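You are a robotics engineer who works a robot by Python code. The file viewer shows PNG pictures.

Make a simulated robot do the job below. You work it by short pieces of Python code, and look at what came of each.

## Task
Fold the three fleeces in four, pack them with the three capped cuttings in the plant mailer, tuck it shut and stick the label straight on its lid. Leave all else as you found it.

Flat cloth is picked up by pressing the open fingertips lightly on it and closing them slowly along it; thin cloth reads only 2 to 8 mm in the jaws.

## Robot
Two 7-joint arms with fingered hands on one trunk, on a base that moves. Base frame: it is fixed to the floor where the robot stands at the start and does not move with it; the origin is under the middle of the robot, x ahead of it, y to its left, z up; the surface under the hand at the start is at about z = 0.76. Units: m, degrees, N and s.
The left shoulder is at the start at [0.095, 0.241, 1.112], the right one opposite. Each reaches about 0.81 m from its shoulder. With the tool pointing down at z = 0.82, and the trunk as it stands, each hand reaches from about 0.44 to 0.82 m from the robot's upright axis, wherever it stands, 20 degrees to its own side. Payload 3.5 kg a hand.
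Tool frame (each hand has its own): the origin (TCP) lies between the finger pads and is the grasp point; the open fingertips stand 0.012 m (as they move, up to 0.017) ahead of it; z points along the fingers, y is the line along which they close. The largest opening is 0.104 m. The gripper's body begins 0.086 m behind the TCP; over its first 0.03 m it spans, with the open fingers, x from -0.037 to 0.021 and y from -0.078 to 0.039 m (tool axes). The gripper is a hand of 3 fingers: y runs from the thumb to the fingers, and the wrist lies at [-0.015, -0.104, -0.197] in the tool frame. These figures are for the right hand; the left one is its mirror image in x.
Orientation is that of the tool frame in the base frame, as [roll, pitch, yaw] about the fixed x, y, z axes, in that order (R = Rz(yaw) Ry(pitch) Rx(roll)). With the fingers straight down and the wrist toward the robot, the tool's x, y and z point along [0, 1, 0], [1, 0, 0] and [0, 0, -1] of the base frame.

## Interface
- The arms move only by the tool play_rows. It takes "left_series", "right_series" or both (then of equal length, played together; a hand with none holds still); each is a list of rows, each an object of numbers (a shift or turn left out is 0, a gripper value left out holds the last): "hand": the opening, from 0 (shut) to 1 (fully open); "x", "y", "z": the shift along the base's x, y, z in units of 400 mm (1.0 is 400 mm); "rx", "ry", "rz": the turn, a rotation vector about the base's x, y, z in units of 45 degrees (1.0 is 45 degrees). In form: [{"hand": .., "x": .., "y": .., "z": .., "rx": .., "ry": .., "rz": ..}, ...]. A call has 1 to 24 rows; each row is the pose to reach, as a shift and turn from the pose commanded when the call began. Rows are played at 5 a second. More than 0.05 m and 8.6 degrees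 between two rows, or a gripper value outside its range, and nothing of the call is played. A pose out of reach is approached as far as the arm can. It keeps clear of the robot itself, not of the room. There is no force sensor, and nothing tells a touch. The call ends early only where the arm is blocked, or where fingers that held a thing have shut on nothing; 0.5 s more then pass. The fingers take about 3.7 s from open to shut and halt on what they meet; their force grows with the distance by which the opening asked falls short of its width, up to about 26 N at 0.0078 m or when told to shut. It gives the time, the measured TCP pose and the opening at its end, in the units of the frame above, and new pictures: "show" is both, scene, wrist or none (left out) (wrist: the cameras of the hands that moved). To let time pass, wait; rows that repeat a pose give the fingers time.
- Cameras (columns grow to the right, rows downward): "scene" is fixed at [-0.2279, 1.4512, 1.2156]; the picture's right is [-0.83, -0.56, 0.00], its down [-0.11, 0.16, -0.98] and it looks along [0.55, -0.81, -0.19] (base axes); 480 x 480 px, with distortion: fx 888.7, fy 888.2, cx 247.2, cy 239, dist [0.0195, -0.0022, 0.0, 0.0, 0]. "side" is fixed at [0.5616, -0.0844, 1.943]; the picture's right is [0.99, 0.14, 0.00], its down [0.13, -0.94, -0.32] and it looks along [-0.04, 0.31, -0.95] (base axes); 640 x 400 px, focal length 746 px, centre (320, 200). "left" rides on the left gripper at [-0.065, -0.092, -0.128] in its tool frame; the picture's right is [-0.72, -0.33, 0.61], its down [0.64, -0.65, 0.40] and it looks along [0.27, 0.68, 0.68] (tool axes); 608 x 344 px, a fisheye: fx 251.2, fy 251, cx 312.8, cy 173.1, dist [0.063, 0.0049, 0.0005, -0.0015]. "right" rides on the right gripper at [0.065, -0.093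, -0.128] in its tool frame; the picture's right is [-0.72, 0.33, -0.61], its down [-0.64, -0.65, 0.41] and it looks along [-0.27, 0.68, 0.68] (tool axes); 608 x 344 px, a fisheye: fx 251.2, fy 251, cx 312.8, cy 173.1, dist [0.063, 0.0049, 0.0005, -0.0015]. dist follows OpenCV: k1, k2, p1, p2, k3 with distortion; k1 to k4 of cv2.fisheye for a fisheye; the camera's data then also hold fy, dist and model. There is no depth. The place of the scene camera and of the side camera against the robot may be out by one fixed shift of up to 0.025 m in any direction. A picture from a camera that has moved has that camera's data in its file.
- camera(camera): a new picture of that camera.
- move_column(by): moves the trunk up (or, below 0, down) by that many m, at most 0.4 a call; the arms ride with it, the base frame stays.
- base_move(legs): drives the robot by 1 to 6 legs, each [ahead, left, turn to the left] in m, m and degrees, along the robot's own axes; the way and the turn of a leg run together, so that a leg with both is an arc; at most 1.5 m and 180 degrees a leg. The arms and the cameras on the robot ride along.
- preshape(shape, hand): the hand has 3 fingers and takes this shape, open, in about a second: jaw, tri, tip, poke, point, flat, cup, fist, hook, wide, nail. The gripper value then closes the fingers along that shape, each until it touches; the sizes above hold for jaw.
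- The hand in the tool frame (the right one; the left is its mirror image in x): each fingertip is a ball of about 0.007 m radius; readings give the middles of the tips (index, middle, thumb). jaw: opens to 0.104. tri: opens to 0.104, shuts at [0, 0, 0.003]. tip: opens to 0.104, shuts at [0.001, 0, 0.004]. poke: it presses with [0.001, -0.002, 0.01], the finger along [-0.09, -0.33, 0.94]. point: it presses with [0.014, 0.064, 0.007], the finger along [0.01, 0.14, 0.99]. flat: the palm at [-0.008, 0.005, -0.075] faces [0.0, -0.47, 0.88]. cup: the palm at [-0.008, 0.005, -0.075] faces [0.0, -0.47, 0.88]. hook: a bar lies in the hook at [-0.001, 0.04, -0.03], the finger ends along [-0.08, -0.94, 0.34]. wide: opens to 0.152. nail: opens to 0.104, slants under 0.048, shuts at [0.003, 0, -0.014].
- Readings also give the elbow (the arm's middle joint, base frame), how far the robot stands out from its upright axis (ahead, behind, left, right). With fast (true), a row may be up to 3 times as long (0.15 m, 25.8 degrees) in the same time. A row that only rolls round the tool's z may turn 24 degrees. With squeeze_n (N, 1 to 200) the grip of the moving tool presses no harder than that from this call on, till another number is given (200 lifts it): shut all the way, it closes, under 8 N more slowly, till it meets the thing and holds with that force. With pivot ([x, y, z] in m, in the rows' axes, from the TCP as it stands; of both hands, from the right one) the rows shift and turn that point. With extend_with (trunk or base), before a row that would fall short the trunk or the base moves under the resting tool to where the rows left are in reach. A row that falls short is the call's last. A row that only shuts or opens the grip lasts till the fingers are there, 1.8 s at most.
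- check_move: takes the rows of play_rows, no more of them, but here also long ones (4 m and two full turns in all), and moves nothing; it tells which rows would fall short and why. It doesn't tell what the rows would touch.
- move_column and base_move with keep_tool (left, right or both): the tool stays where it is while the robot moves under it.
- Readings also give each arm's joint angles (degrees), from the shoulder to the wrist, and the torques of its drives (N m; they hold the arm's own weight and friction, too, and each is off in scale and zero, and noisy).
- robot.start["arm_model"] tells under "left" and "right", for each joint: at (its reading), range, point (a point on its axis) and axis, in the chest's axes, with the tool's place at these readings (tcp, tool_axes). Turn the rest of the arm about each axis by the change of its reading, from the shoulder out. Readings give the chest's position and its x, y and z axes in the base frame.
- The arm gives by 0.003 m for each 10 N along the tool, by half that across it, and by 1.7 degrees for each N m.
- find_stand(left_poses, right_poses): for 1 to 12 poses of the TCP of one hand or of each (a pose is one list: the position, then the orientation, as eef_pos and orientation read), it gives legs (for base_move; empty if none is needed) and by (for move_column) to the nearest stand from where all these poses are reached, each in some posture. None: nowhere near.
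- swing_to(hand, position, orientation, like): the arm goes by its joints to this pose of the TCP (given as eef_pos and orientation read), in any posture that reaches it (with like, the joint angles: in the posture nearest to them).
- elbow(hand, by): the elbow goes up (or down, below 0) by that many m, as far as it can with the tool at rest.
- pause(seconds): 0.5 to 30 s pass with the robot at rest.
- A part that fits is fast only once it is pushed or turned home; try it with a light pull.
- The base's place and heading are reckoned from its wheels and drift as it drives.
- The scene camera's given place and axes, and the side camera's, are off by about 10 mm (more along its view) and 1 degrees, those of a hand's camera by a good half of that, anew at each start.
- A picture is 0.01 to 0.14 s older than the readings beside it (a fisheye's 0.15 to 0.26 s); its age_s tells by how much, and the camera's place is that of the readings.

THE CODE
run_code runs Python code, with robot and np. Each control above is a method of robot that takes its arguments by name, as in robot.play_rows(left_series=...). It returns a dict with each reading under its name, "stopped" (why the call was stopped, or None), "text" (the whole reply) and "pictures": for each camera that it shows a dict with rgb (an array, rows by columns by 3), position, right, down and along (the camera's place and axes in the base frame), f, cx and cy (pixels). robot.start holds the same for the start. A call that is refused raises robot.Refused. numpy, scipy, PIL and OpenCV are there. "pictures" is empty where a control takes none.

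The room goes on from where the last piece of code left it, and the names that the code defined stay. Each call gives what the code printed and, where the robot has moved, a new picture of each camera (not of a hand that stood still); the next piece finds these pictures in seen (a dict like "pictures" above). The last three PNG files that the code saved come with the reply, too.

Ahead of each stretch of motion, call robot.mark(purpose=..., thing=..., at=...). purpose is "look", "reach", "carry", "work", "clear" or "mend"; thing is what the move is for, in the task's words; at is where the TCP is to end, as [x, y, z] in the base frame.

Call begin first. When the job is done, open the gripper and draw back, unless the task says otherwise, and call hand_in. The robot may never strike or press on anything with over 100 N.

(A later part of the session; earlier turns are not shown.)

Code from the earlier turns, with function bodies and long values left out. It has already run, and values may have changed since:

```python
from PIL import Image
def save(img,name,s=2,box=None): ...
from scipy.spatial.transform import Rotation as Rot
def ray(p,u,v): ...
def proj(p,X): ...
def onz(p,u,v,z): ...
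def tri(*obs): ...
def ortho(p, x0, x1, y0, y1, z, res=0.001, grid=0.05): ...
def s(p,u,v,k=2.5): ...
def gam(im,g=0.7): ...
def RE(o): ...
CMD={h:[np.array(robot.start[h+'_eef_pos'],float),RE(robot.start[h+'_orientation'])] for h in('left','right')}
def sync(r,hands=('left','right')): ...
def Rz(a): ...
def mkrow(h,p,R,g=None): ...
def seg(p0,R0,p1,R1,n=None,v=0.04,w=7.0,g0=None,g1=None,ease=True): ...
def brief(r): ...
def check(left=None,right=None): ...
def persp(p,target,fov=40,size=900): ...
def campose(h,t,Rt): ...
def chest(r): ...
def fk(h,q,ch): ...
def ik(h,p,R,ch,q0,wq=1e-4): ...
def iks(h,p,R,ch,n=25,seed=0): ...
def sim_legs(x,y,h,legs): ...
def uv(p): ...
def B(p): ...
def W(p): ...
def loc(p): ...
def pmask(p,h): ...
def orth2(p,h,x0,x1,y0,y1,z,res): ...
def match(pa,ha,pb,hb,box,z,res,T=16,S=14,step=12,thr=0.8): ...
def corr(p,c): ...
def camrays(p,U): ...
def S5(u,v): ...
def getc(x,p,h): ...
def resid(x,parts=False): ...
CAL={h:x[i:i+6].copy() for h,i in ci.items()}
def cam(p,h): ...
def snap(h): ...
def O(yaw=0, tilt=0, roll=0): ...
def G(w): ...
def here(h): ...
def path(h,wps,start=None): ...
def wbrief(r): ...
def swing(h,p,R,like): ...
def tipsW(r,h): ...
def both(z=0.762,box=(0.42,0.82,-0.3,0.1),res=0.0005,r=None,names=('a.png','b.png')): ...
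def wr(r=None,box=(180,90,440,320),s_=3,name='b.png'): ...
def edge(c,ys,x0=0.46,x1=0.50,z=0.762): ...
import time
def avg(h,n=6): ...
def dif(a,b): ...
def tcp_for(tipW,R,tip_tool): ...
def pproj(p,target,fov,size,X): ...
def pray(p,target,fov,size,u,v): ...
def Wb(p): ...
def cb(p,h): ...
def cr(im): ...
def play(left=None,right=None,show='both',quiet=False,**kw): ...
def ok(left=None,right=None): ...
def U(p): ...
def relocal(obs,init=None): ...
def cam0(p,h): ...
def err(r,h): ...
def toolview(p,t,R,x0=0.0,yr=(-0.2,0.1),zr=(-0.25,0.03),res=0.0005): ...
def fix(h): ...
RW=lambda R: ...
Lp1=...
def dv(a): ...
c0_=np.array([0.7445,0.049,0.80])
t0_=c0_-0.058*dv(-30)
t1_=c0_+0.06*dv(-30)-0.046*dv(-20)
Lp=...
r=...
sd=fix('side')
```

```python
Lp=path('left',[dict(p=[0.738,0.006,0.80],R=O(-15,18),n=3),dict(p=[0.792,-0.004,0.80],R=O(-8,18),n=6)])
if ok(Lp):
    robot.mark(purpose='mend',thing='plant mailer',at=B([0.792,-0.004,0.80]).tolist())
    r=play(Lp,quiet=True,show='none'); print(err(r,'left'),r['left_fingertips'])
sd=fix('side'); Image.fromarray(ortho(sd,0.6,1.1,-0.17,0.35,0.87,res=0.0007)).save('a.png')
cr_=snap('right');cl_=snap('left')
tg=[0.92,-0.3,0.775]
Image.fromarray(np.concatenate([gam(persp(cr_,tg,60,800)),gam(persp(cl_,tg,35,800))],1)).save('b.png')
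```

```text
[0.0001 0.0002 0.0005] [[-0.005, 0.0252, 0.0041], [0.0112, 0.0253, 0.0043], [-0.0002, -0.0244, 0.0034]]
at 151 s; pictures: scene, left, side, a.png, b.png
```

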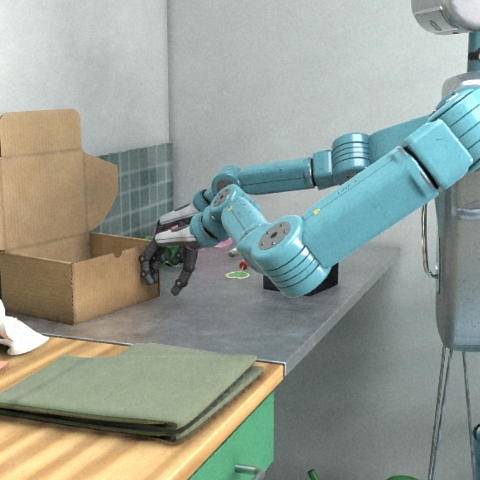

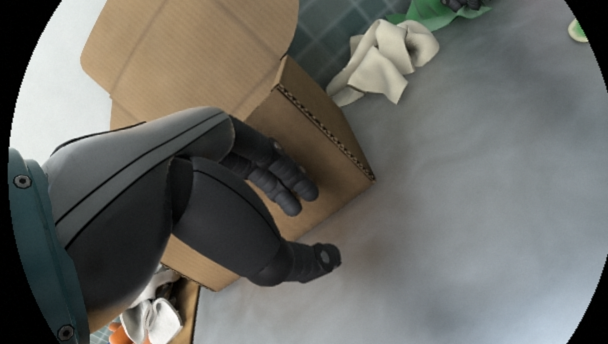

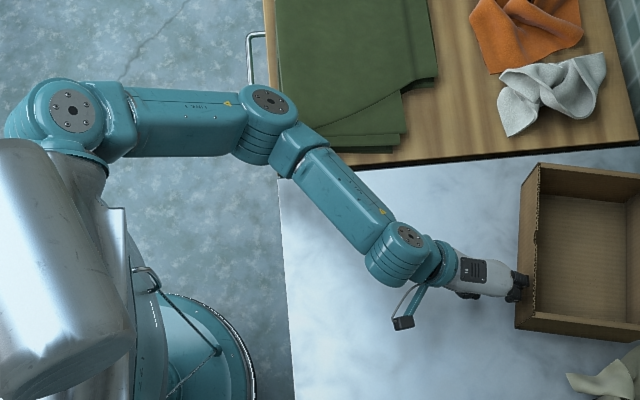

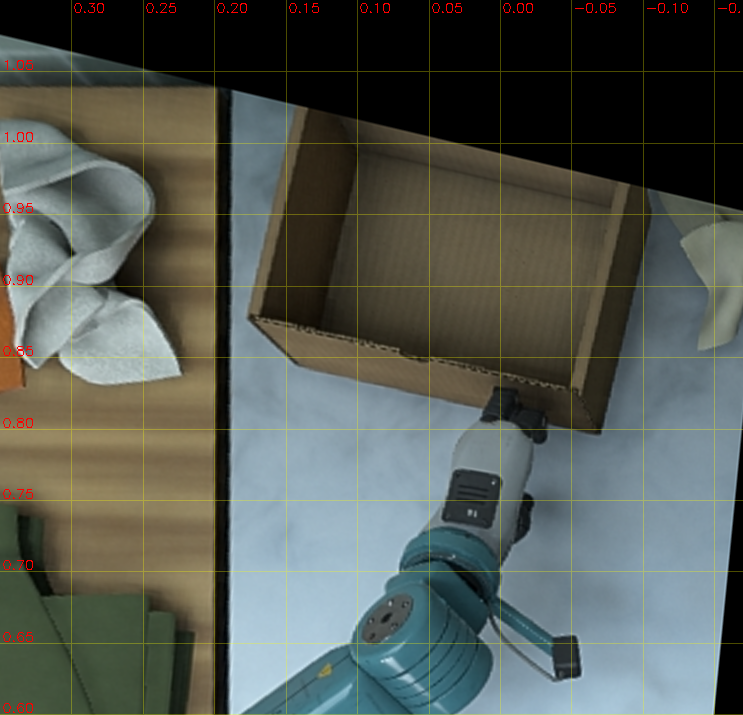

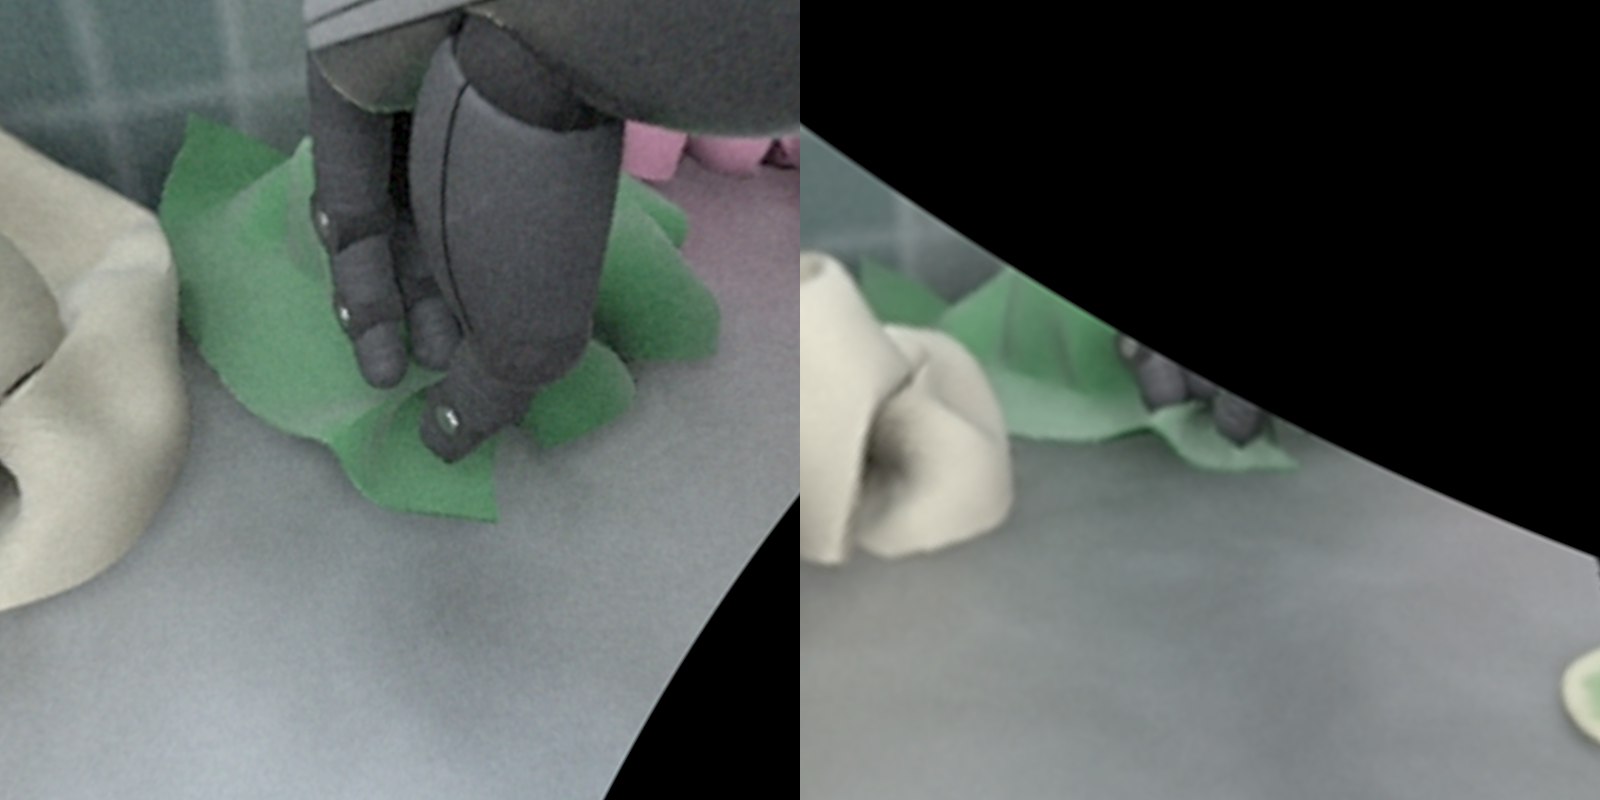

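```python
for a_,b_ in[((495,521),(498,465)),((331,443),(352,427)),((385,510),(395,466)),((190,113),(62,258))]:
    print(tri(pray(cr_,tg,60,800,*a_),pray(cl_,tg,35,800,*b_)))
print(tipsW(r,'right'))
im=gam(ortho(cr_,0.82,1.05,-0.42,-0.2,0.763,res=0.0003,grid=0.02)); Image.fromarray(im).save('a.png')
```

```text
(array([ 0.8854, -0.3078,  0.7611]), [0.0012, 0.0012])
(array([ 0.9169, -0.279 ,  0.7716]), [0.0007, 0.0007])
(array([ 0.9016, -0.2844,  0.7616]), [0.003, 0.003])
(array([ 1.0993, -0.2905,  0.7937]), [0.0001, 0.0001])
[[ 0.9383 -0.302   0.774 ]
 [ 0.9385 -0.3187  0.7752]
 [ 0.9113 -0.3083  0.7714]]
at 151 s; pictures: a.png
```

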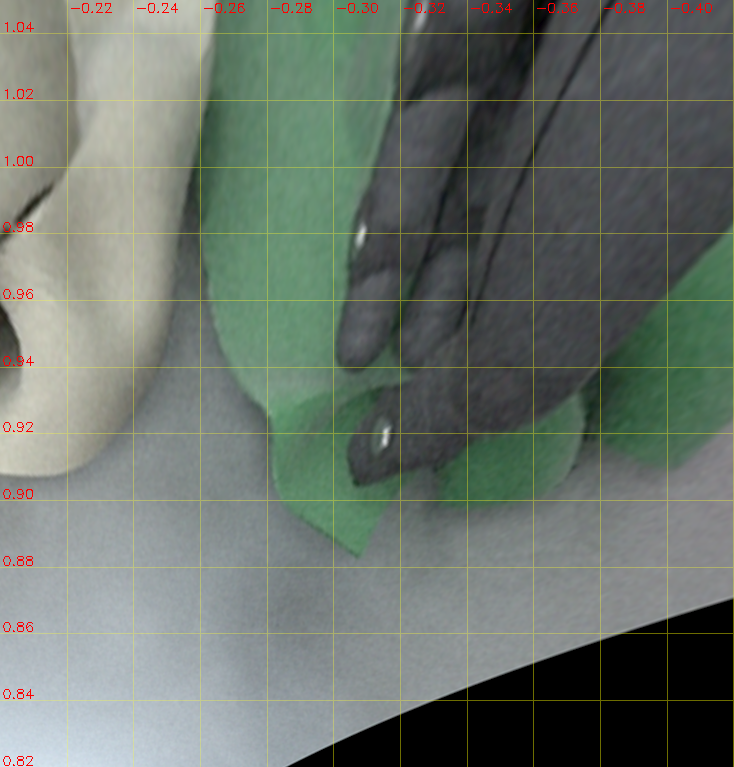

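```python
def pix(h,p,R,X): return proj(loc(corr(campose(h,B(p),R),CAL[h])),X).round()
print(pix('left',[0.72,0.0,0.82],O(-45,10),[[0.9,-0.305,0.77],[0.8,-0.3,1.0]]))
Rp=path('right',[dict(p=[0.918,-0.307,0.793],R=O(4,7),n=3,g1=G(0.022)),dict(p=[0.901,-0.3045,0.788],R=O(10,0),n=3),dict(p=[0.901,-0.3045,0.7712],n=4)])
Lp=path('left',[dict(p=[0.765,0.0,0.805],R=O(-12,18),n=2,ease=False),dict(p=[0.72,0.0,0.82],R=O(-45,10),n=8)])
if ok(Lp,Rp):
    robot.mark(purpose='reach',thing='green fleece',at=B([0.901,-0.3045,0.771]).tolist())
    r=play(Lp,Rp,quiet=True,show='none',squeeze_n=12); print(err(r,'right'),r['right_fingertips'],r['right_width'])
def duo(tg,fr=50,fl=30,name='b.png',g=0.7):
    global cr_,cl_
    cr_=snap('right');cl_=snap('left')
    Image.fromarray(np.concatenate([gam(persp(cr_,tg,fr,800),g),gam(persp(cl_,tg,fl,800),g)],1)).save(name)
duo([0.905,-0.305,0.775],45,25)
```

```text
[[324.  67.]
 [260. -70.]]
right hand would fall short: row 9, 10 (row 9: the arm is stretched; short by 0.006 m and 0.0 degrees; the last pose is in reach with the trunk moved by -0.1 m; with extend_with the robot looks for a place from which the rows are in reach)
left fingertips at the last pose, as now bent (base frame): [[0.702, 0.128, 0.821], [0.711, 0.142, 0.821], [0.663, 0.159, 0.813]]
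right fingertips at the last pose, as now bent (base frame): [[0.937, -0.1, 0.767], [0.944, -0.116, 0.767], [0.915, -0.116, 0.768]]
at 151 s; pictures: scene, side, b.png
```

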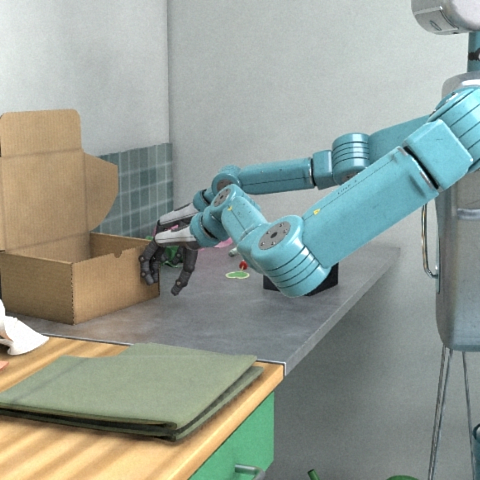

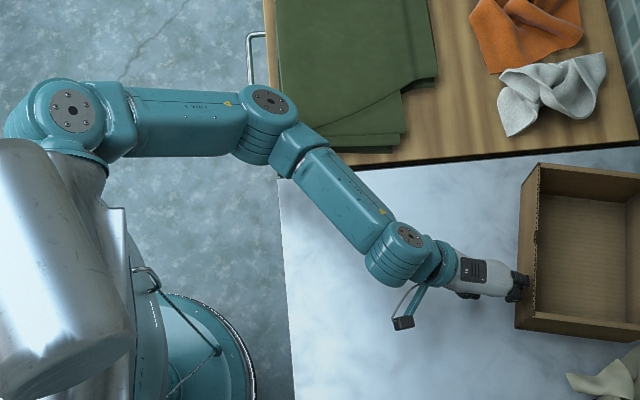

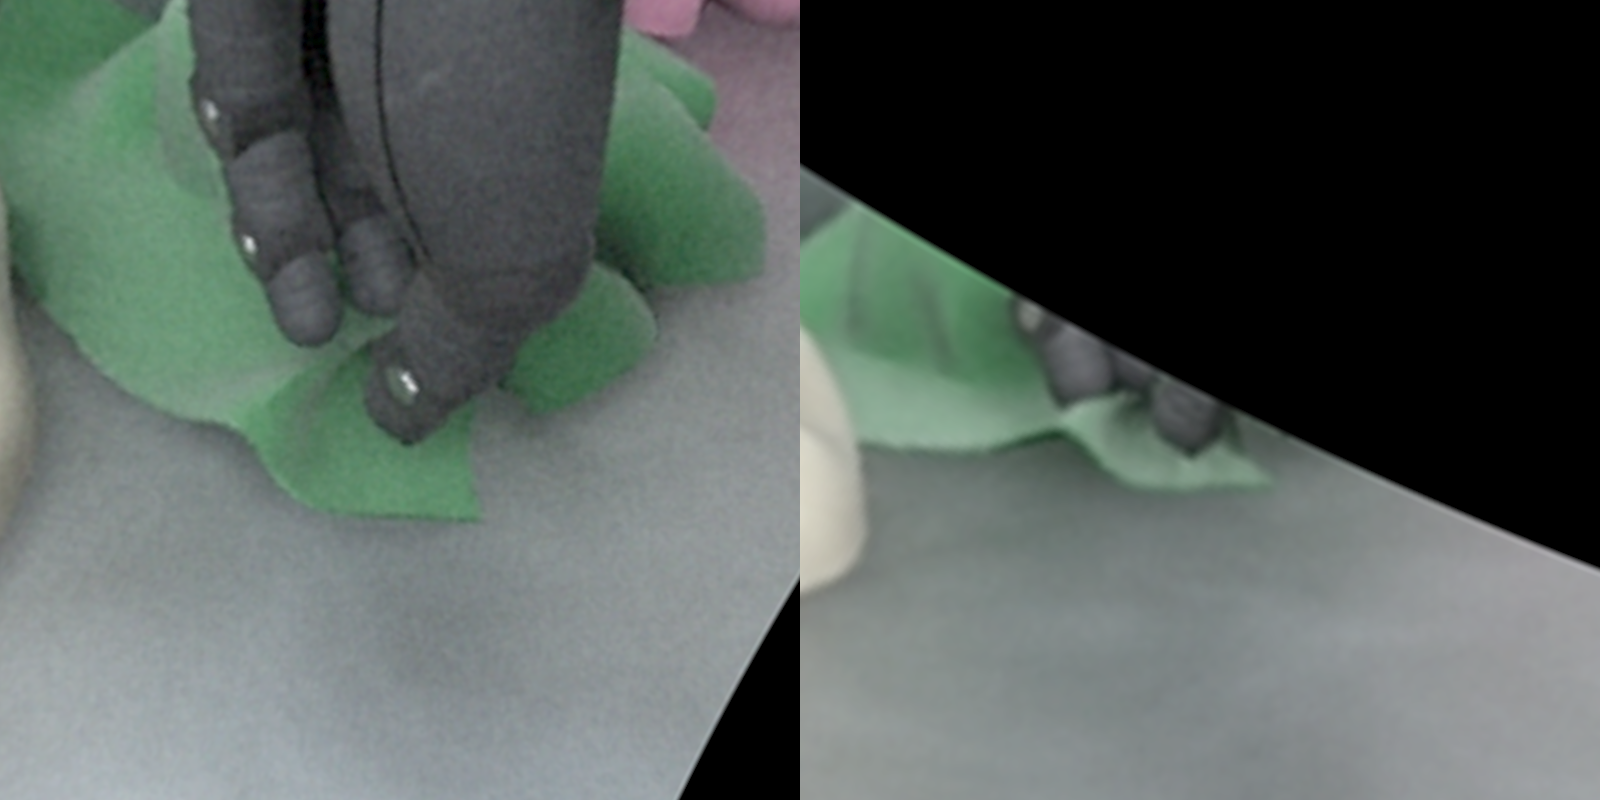

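```python
Rp=path('right',[dict(p=[0.918,-0.307,0.793],R=O(4,8),n=3,g1=G(0.022)),dict(p=[0.901,-0.3045,0.788],R=O(10,3.5),n=3),dict(p=[0.901,-0.3045,0.7712],n=4)])
if ok(Lp,Rp):
    robot.mark(purpose='reach',thing='green fleece',at=B([0.901,-0.3045,0.771]).tolist())
    r=play(Lp,Rp,quiet=True,show='none',squeeze_n=12); print(err(r,'right'),r['right_fingertips'],r['right_width'])
    duo([0.905,-0.305,0.775],45,25)
```

```text
[-0.0001  0.0003  0.0025] [[0.0065, 0.0187, 0.0042], [-0.0109, 0.0179, 0.0038], [-0.0002, -0.0185, 0.0033]] 0.0206
at 153 s; pictures: scene, right, left, side, b.png
```

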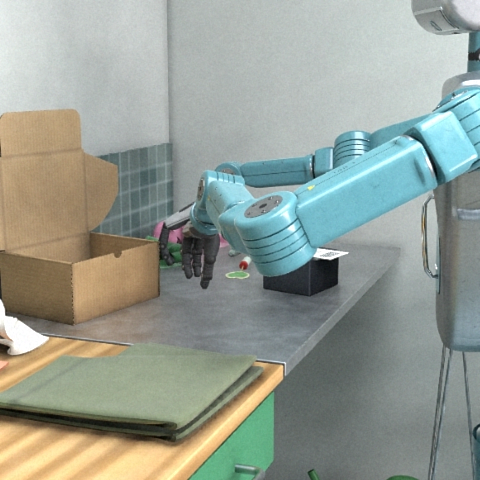

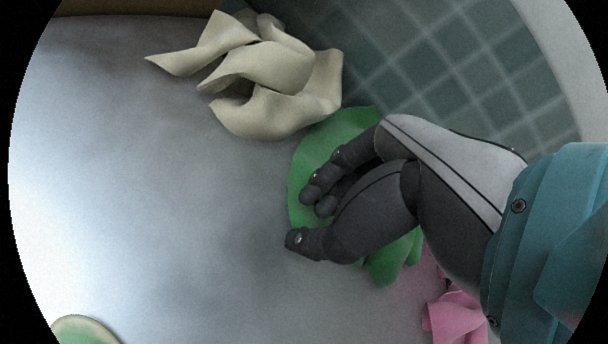

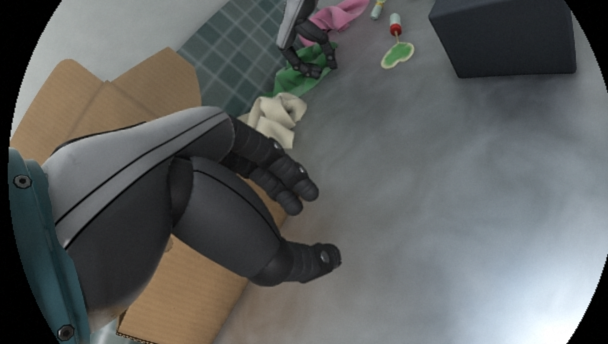

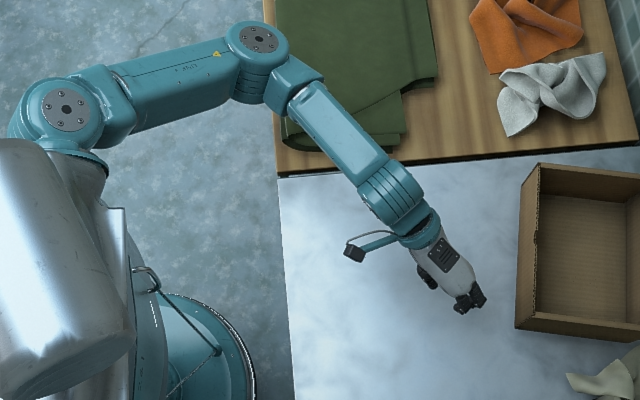

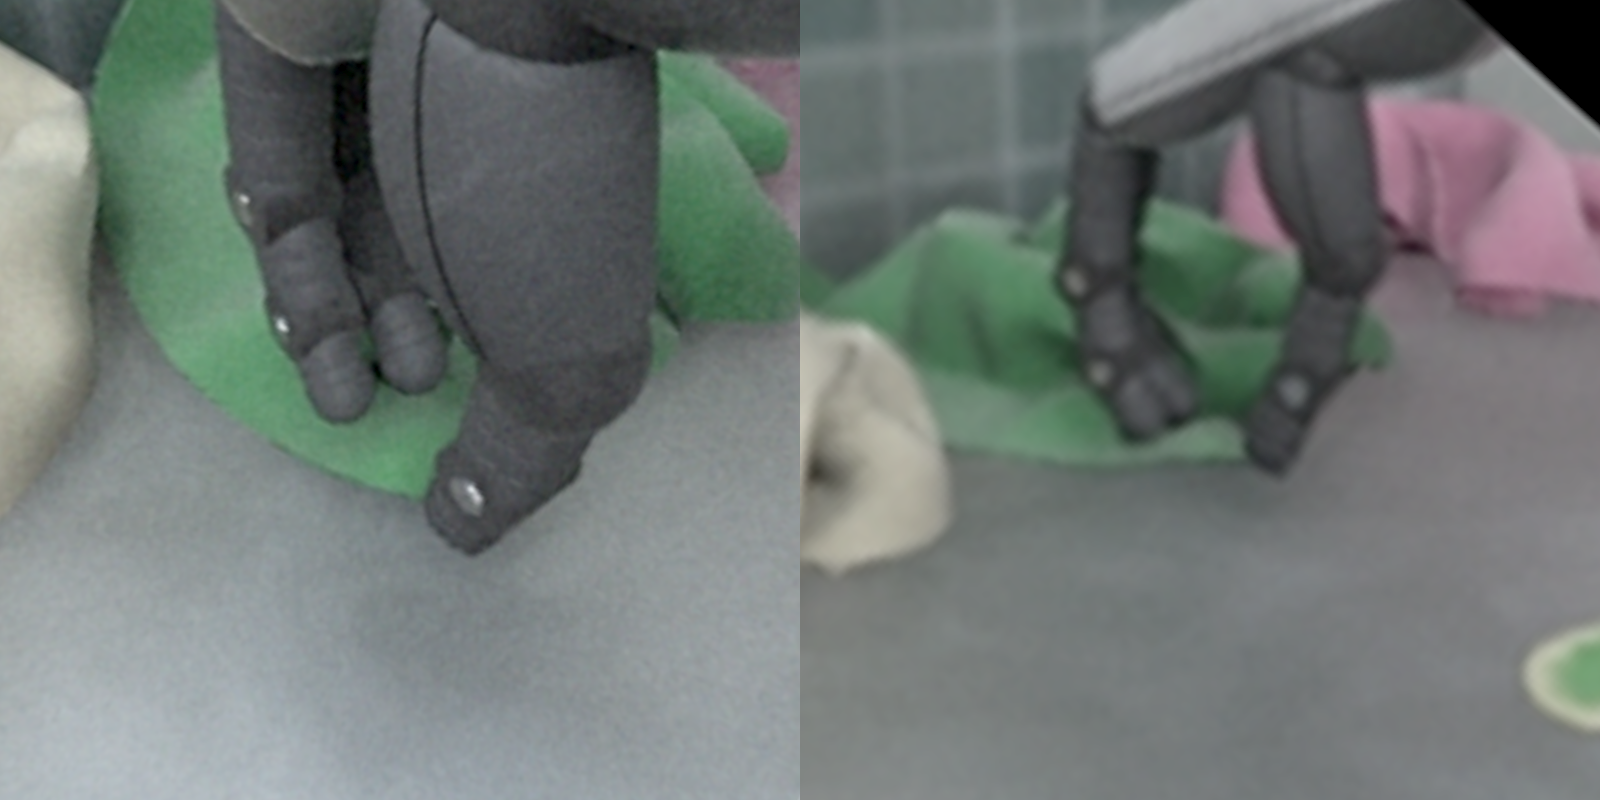

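```python
robot.mark(purpose='work',thing='green fleece',at=B([0.90,-0.3045,0.771]).tolist())
t0=time.time();ts=r['time_s']
r=play(None,path('right',[dict(p=[0.899,-0.3047,0.7712],R=O(10,2.5),n=3,g0=G(0.021),g1=0,ease=False),dict(n=1,g1=0)]),quiet=True,show='none'); print(err(r,'right'),r['right_fingertips'],r['right_width'],time.time()-t0,r['time_s']-ts)
duo([0.905,-0.305,0.775],45,25)
```

```text
[-0.0001 -0.0001  0.0011] [[0.006, 0.0103, 0.0032], [-0.0104, 0.0111, 0.0027], [0.001, -0.0048, 0.0014]] 0.0106 7.078330993652344 1.299999999999983
at 155 s; pictures: scene, right, side, b.png
```

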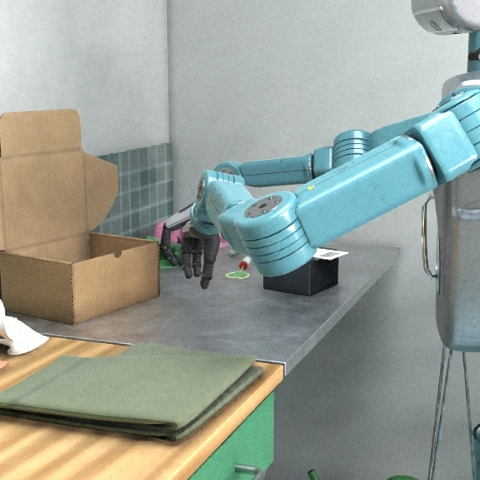

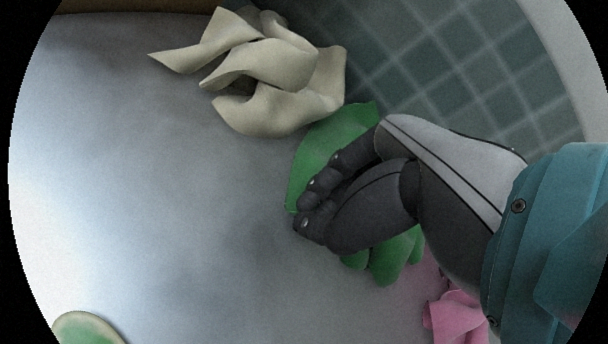

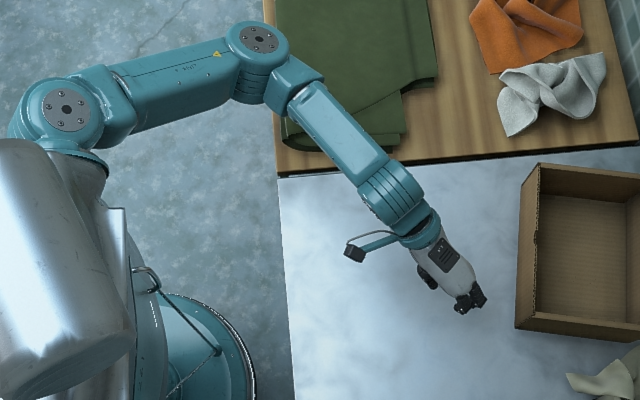

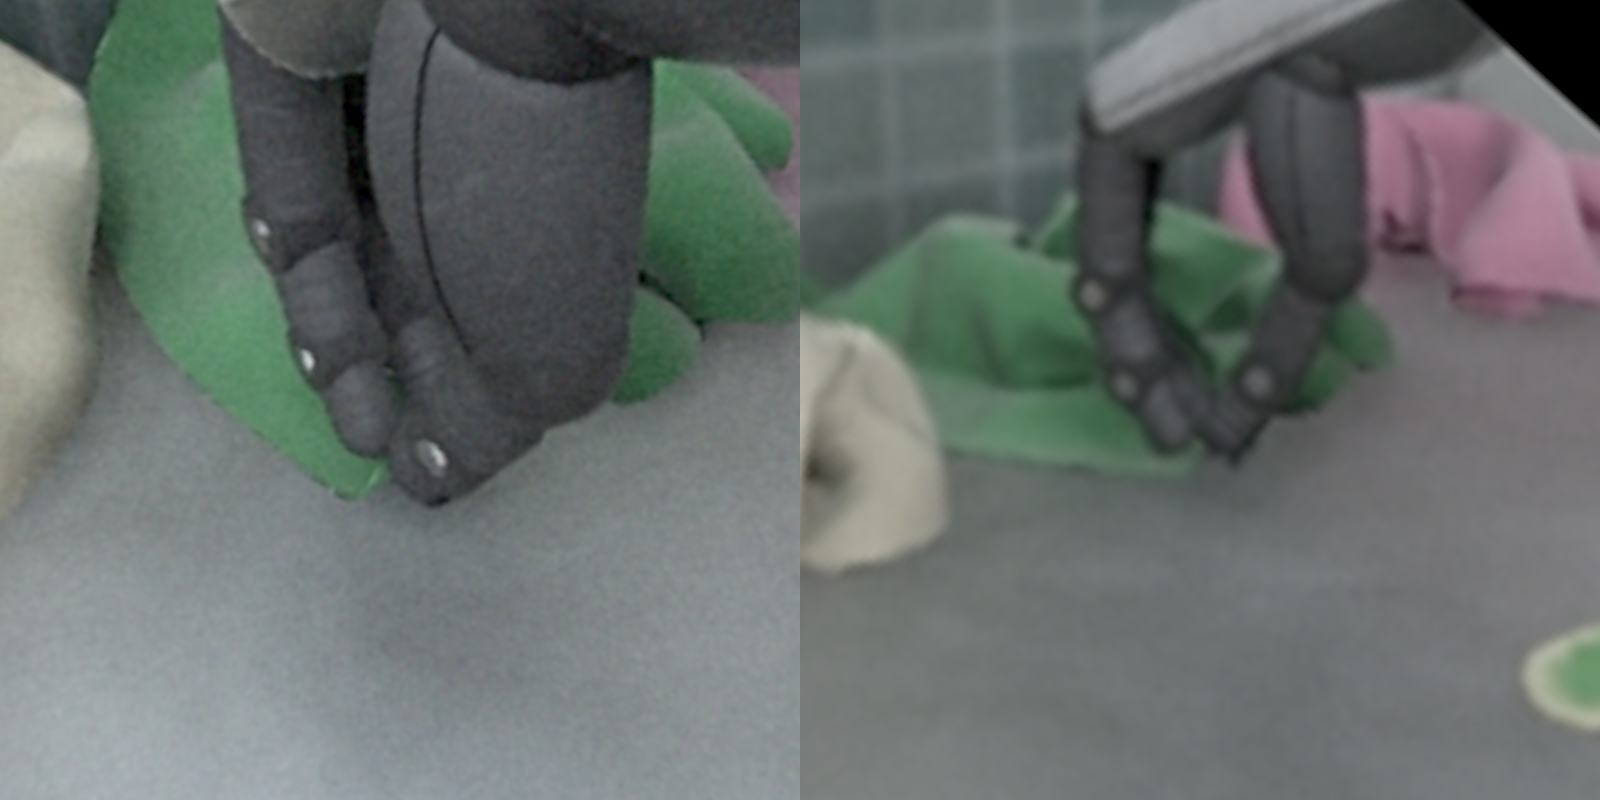

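```python
robot.mark(purpose='carry',thing='green fleece',at=B([0.89,-0.305,0.80]).tolist())
r=play(None,path('right',[dict(n=2,g1=0),dict(p=[0.89,-0.305,0.80],R=O(10,5),n=4,g1=0)]),quiet=True,show='none'); print(err(r,'right'),r['right_fingertips'],r['right_width'])
duo([0.895,-0.305,0.785],45,25)
```

```text
[-0.0007  0.0001  0.0007] [[0.0057, 0.0086, 0.0043], [-0.0105, 0.008, 0.0033], [0.0001, -0.007, 0.0022]] 0.0048
at 156 s; pictures: scene, right, side, b.png
```

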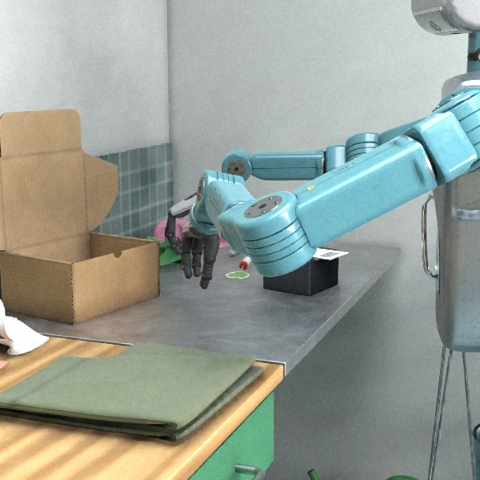

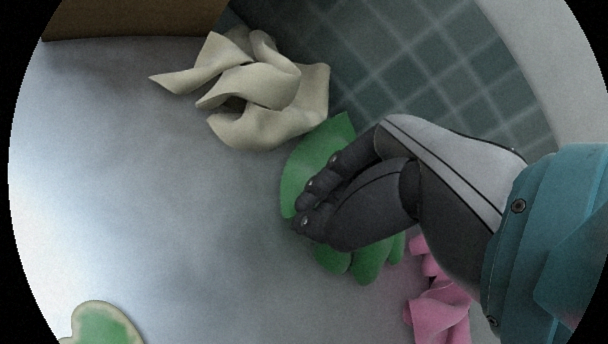

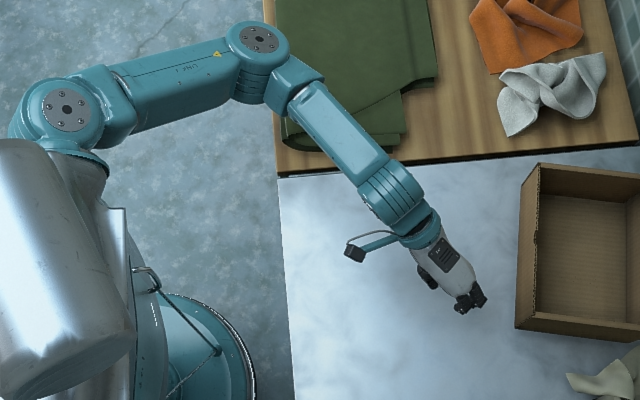

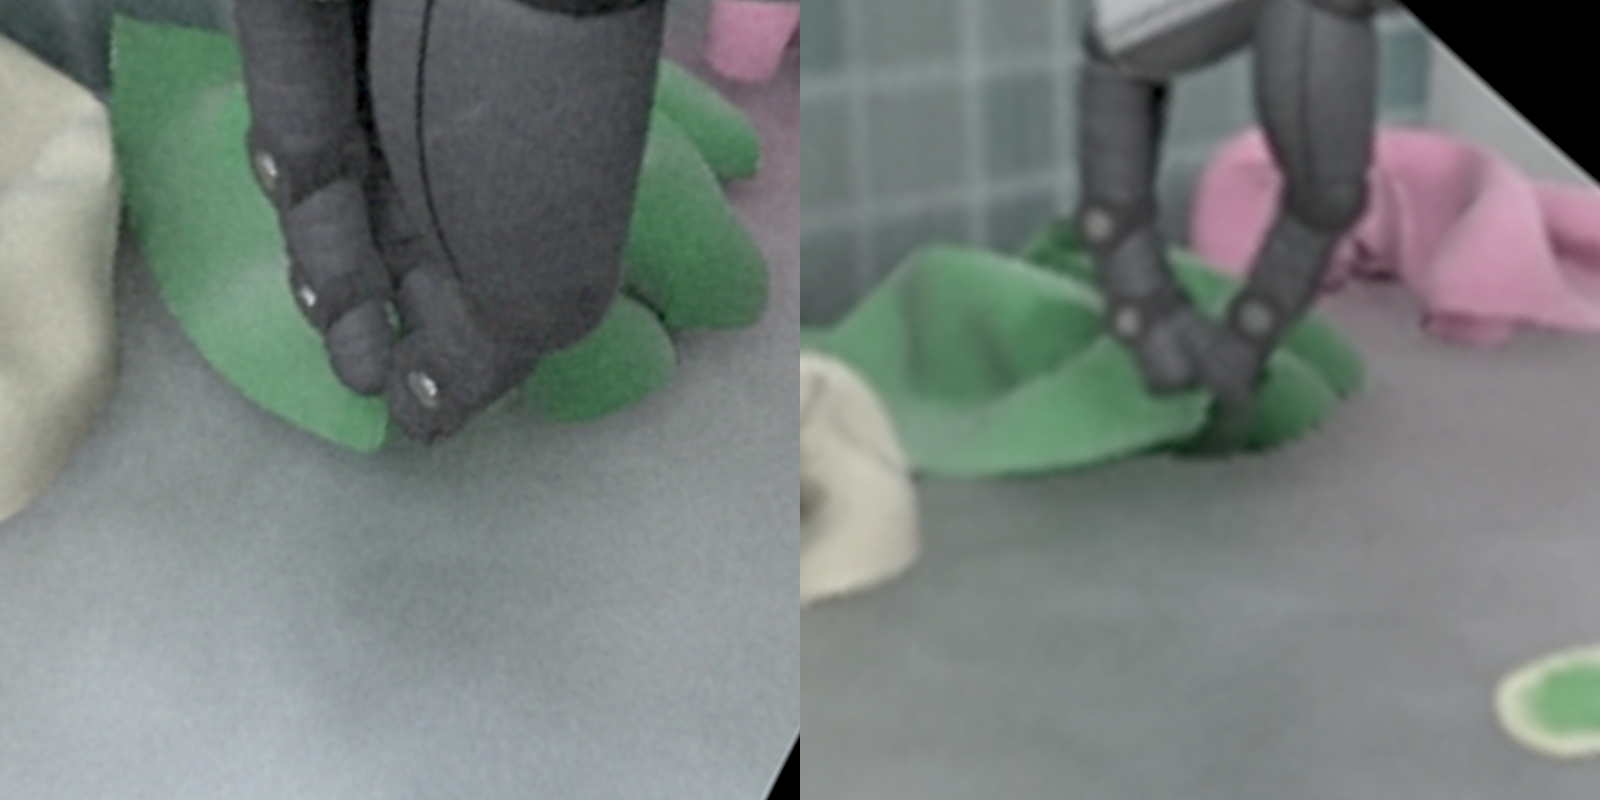

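```python
def smooth(rows,start,k=2):
    # round the corners of a row list, keeping its end
    P=np.array([start[0]]+[q[0] for q in rows]);R0=start[1]
    V=np.array([np.zeros(3)]+[(q[1]*R0.inv()).as_rotvec() for q in rows])
    for _ in range(k):
        P[1:-1]=0.25*P[:-2]+0.5*P[1:-1]+0.25*P[2:]; V[1:-1]=0.25*V[:-2]+0.5*V[1:-1]+0.25*V[2:]
    return [(P[i+1],Rot.from_rotvec(V[i+1])*R0,rows[i][2]) for i in range(len(rows))]
def spath(h,wps,k=2,start=None):
    for w in wps: w.setdefault('ease',False)
    st=CMD[h] if start is None else start
    return smooth(path(h,wps,start=st),st,k)
Rp=spath('right',[dict(p=[0.885,-0.30,0.87],R=O(10,10),n=3),dict(p=[0.87,-0.27,1.10],R=O(15,25),n=7),dict(p=[0.78,-0.16,1.17],R=O(20,30),n=5),dict(p=[0.70,-0.03,1.17],R=O(25,30),n=7,ease=True)])
Lp=spath('left',[dict(p=[0.68,0.12,0.88],R=O(-35,10,-20),n=6),dict(p=[0.66,0.20,0.92],R=O(-10,10,-60),n=8,g0=G(0.035),g1=G(0.05),ease=True)])
print(pix('left',[0.66,0.20,0.92],O(-10,10,-60),[[0.70,-0.03,1.15],[0.70,-0.03,0.91],[0.70,-0.03,0.8]]))
print(pix('right',[0.70,-0.03,1.17],O(25,30),[[0.70,-0.03,0.91],[0.70,-0.03,0.8]]))
if ok(Lp,Rp):
    robot.mark(purpose='carry',thing='green fleece',at=B([0.70,-0.03,1.17]).tolist())
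    t0=time.time();ts=r['time_s']
    r=play(Lp,Rp,show='none'); wbrief(r); print(time.time()-t0,r['time_s']-ts)
def quad(tg,fov=(22,18,70,70),name='a.png',size=640,g=0.75):
    global Q
    Q={'tg':np.array(tg),'size':size}
    ims=[]
    for h,f in zip(('scene','side','left','right'),fov):
        c=fix(h) if h in('scene','side') else snap(h); Q[h]=(c,f)
        ims.append(gam(persp(c,tg,f,size),g))
    Image.fromarray(np.concatenate([np.concatenate(ims[:2],1),np.concatenate(ims[2:],1)],0)).save(name)
def qp(u,v):
    n=Q['size'];h=[['scene','side'],['left','right']][int(v//n)][int(u//n)];c,f=Q[h]
    return pray(c,Q['tg'],f,n,u%n,v%n)
def qt(*a): return tri(*[qp(*x) for x in a])
quad([0.70,-0.03,0.97],size=760)
```

```text
[[496.   8.]
 [428. 178.]
 [397. 237.]]
[[164. 338.]
 [139. 358.]]
t 161.3 stopped None base [0.1264, -0.0337, 13.1] chest [0.1998, -0.0147, 1.1166]
  left [0.5815, 0.3283, 0.9201] [160.8, 58.6, 76.1] w 0.0489 q [40.7, 69.4, -37.5, 98.7, 138.5, -37.5, -11.3] elb [0.177, 0.511, 1.016]
  right [0.6712, 0.113, 1.17] [149.9, -0.2, 127.7] w 0.0043 q [102.9, 17.4, -55.3, 108.2, 42.8, -87.2, 52.7] elb [0.576, -0.243, 1.133]
  left W [0.6601 0.2001 0.9201] err [0.0001 0.0001 0.0001] w 0.0489 tips [[-0.006, 0.0311, 0.0038], [0.0112, 0.0323, 0.0042], [0.0003, -0.0337, 0.0031]] tq [8.82, 7.83, 6.0, 2.12, 0.57, 0.24, 0.0] elb [0.31 0.47 1.02]
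  right W [ 0.7    -0.0297  1.17  ] err [-0.0001  0.0003  0.    ] w 0.0043 tips [[0.0062, 0.0049, 0.0025], [-0.01, 0.0079, 0.0032], [0.001, -0.0046, 0.0004]] tq [12.06, 0.38, 5.52, 0.51, -0.46, 0.41, 0.05] elb [ 0.53 -0.36  1.13]
24.204854249954224 4.900000000000006
at 163 s; pictures: scene, right, left, side, a.png
```

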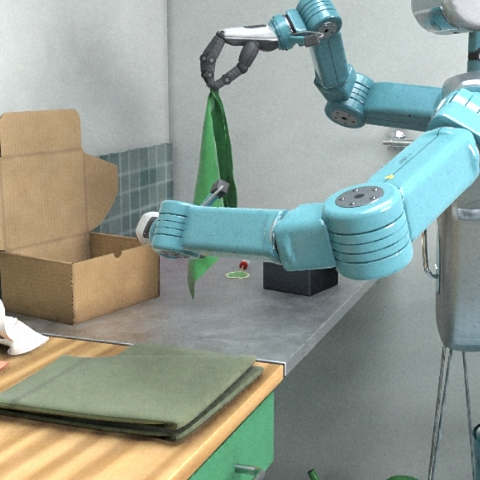

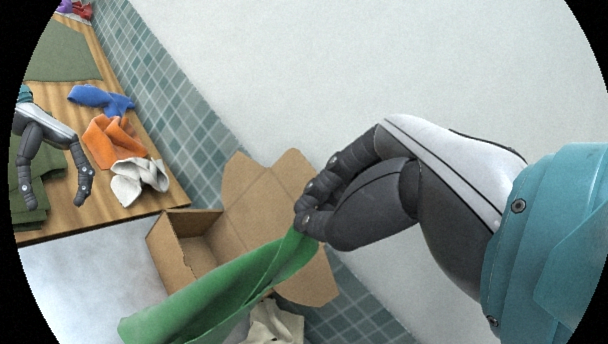

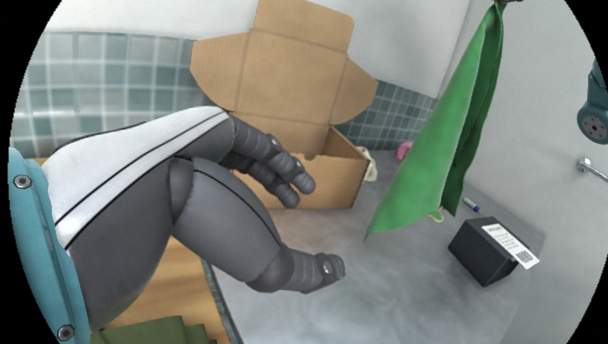

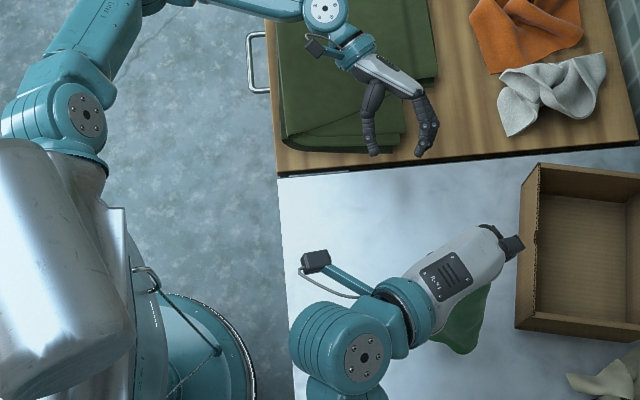

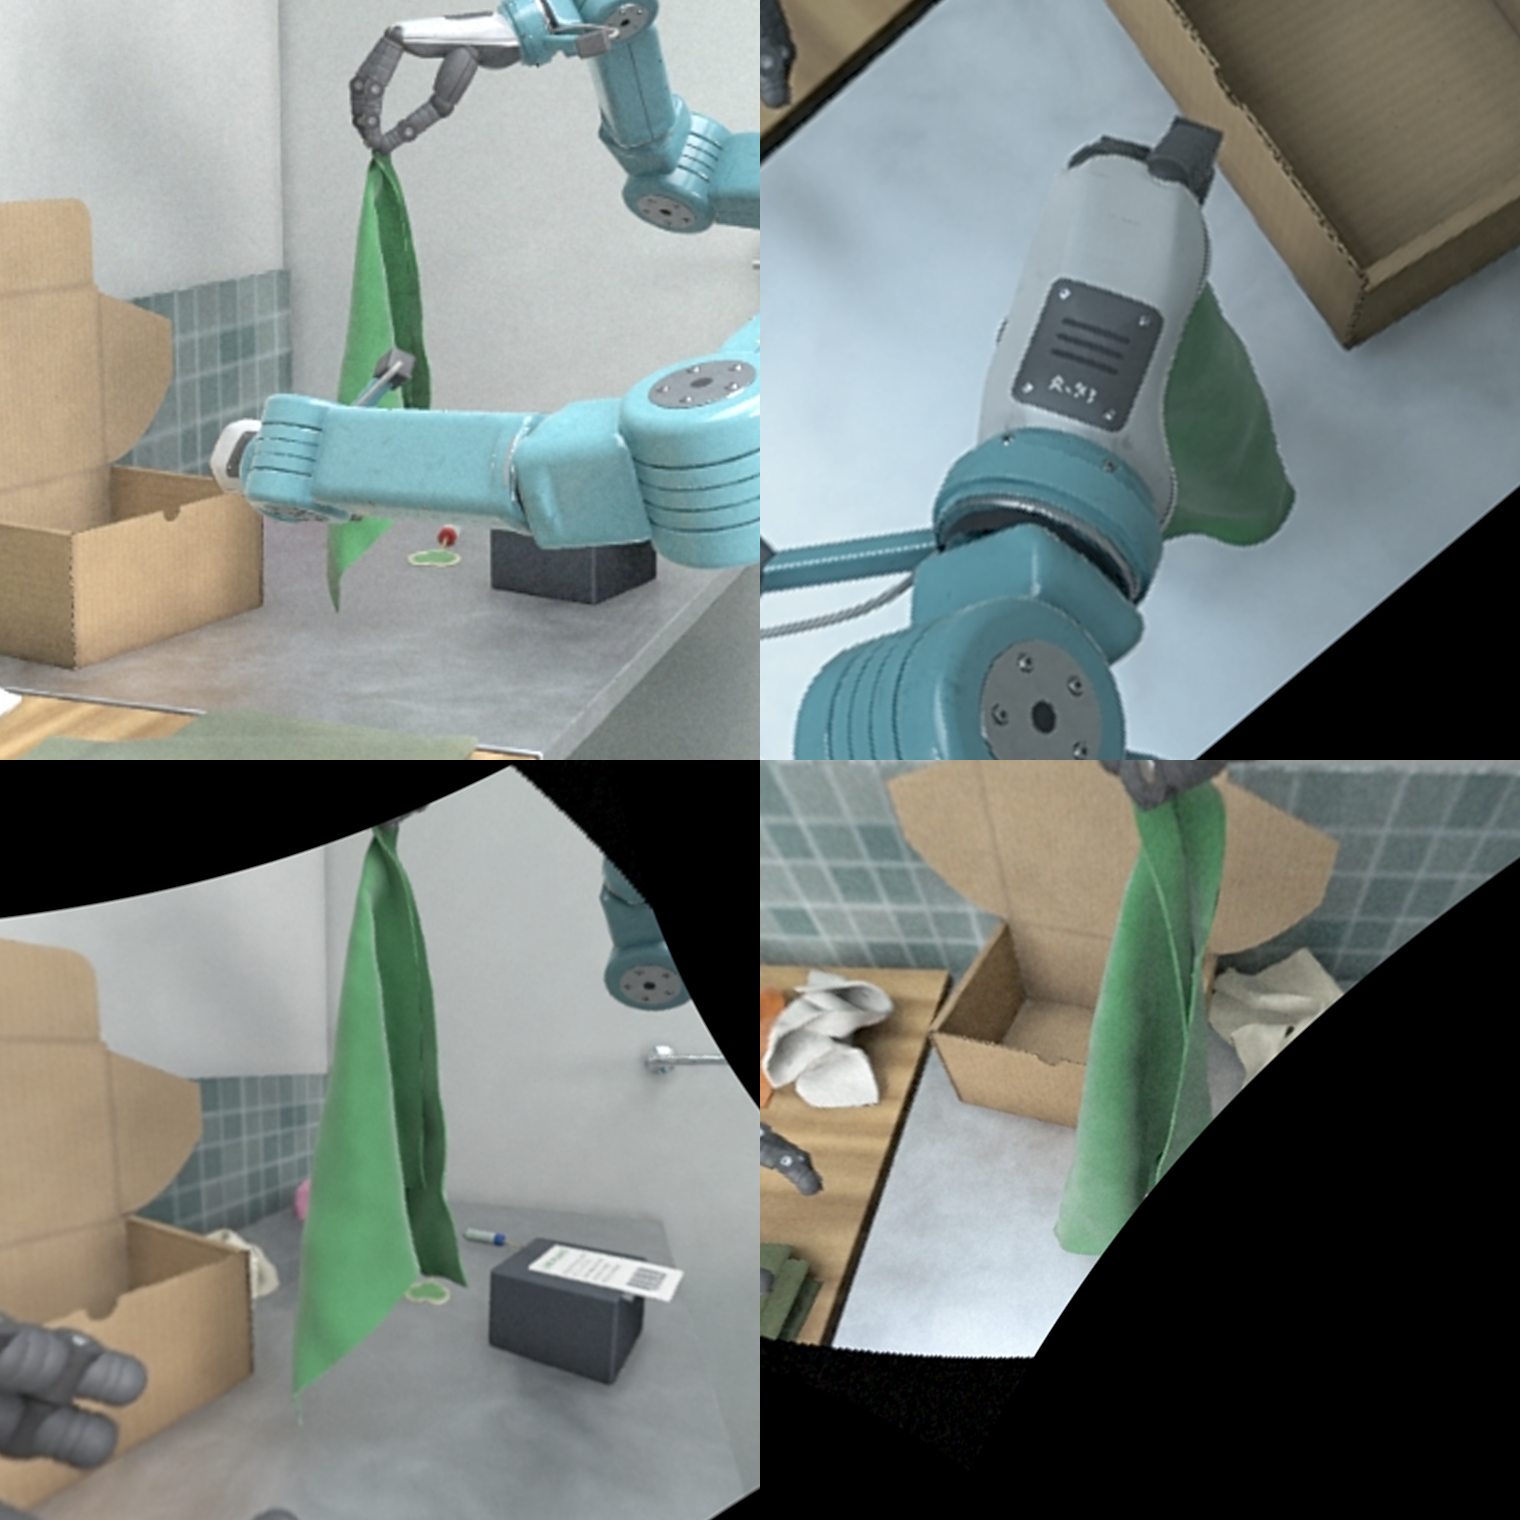

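```python
g0=W(r['right_eef_pos'])
Xb,e_=qt((336,612),(300,1422));print('bottom',Xb,e_,np.linalg.norm(Xb-g0))
for nm,uv_ in[('C1',(421,1274)),('C2',(468,1287))]:
    o,d=ray(*qp(*uv_)); print(nm,o)
    for t in np.arange(0.26,0.44,0.02):
        X=o+d*t; print('  ',X,round(np.linalg.norm(X-g0),3),round(np.linalg.norm(X-Xb),3),proj(Q['right'][0],X).round(),proj(Q['side'][0],X).round(),proj(Q['scene'][0],X).round())
save(gam(avg('right',3).astype(np.uint8)),'b.png',5,(90,200,350,344))
save(gam(avg('left',3).astype(np.uint8)),'c.png',4.5,(340,0,540,260))
```

```text
bottom [0.7335 0.0058 0.7798] [0.0087, 0.0087] 0.3932511972995436
C1 [0.5637 0.2922 1.0207]
   [0.6395 0.0635 0.9228] 0.271 0.181 [ 83. 291.] [396. 239.] [225. 230.]
   [0.6454 0.0459 0.9153] 0.271 0.167 [ 94. 305.] [401. 252.] [225. 233.]
   [0.6512 0.0283 0.9077] 0.273 0.154 [105. 318.] [407. 265.] [226. 235.]
   [0.657  0.0108 0.9002] 0.276 0.143 [116. 330.] [412. 278.] [226. 237.]
   [ 0.6628 -0.0068  0.8927] 0.281 0.134 [126. 342.] [417. 290.] [227. 239.]
   [ 0.6687 -0.0244  0.8851] 0.287 0.127 [137. 353.] [422. 303.] [227. 241.]
   [ 0.6745 -0.042   0.8776] 0.294 0.124 [147. 363.] [427. 316.] [228. 243.]
   [ 0.6803 -0.0596  0.8701] 0.302 0.124 [158. 372.] [433. 329.] [228. 245.]
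   [ 0.6862 -0.0772  0.8626] 0.311 0.126 [167. 381.] [438. 342.] [229. 247.]
C2 [0.5637 0.2922 1.0207]
   [0.6182 0.0594 0.9184] 0.279 0.188 [ 68. 303.] [381. 244.] [237. 233.]
   [0.6224 0.0415 0.9105] 0.28 0.175 [ 78. 318.] [385. 257.] [239. 236.]
   [0.6266 0.0236 0.9027] 0.282 0.164 [ 89. 332.] [389. 270.] [240. 238.]
   [0.6308 0.0057 0.8948] 0.286 0.154 [ 99. 346.] [394. 284.] [241. 241.]
   [ 0.635  -0.0122  0.8869] 0.291 0.147 [110. 358.] [398. 297.] [242. 243.]
   [ 0.6392 -0.0301  0.8791] 0.297 0.142 [121. 370.] [402. 310.] [244. 245.]
   [ 0.6434 -0.048   0.8712] 0.305 0.139 [131. 382.] [406. 323.] [245. 247.]
   [ 0.6476 -0.0659  0.8633] 0.313 0.14 [141. 392.] [410. 336.] [246. 249.]
   [ 0.6518 -0.0838  0.8555] 0.323 0.143 [151. 402.] [414. 349.] [247. 251.]
at 167 s; pictures: b.png, c.png
```

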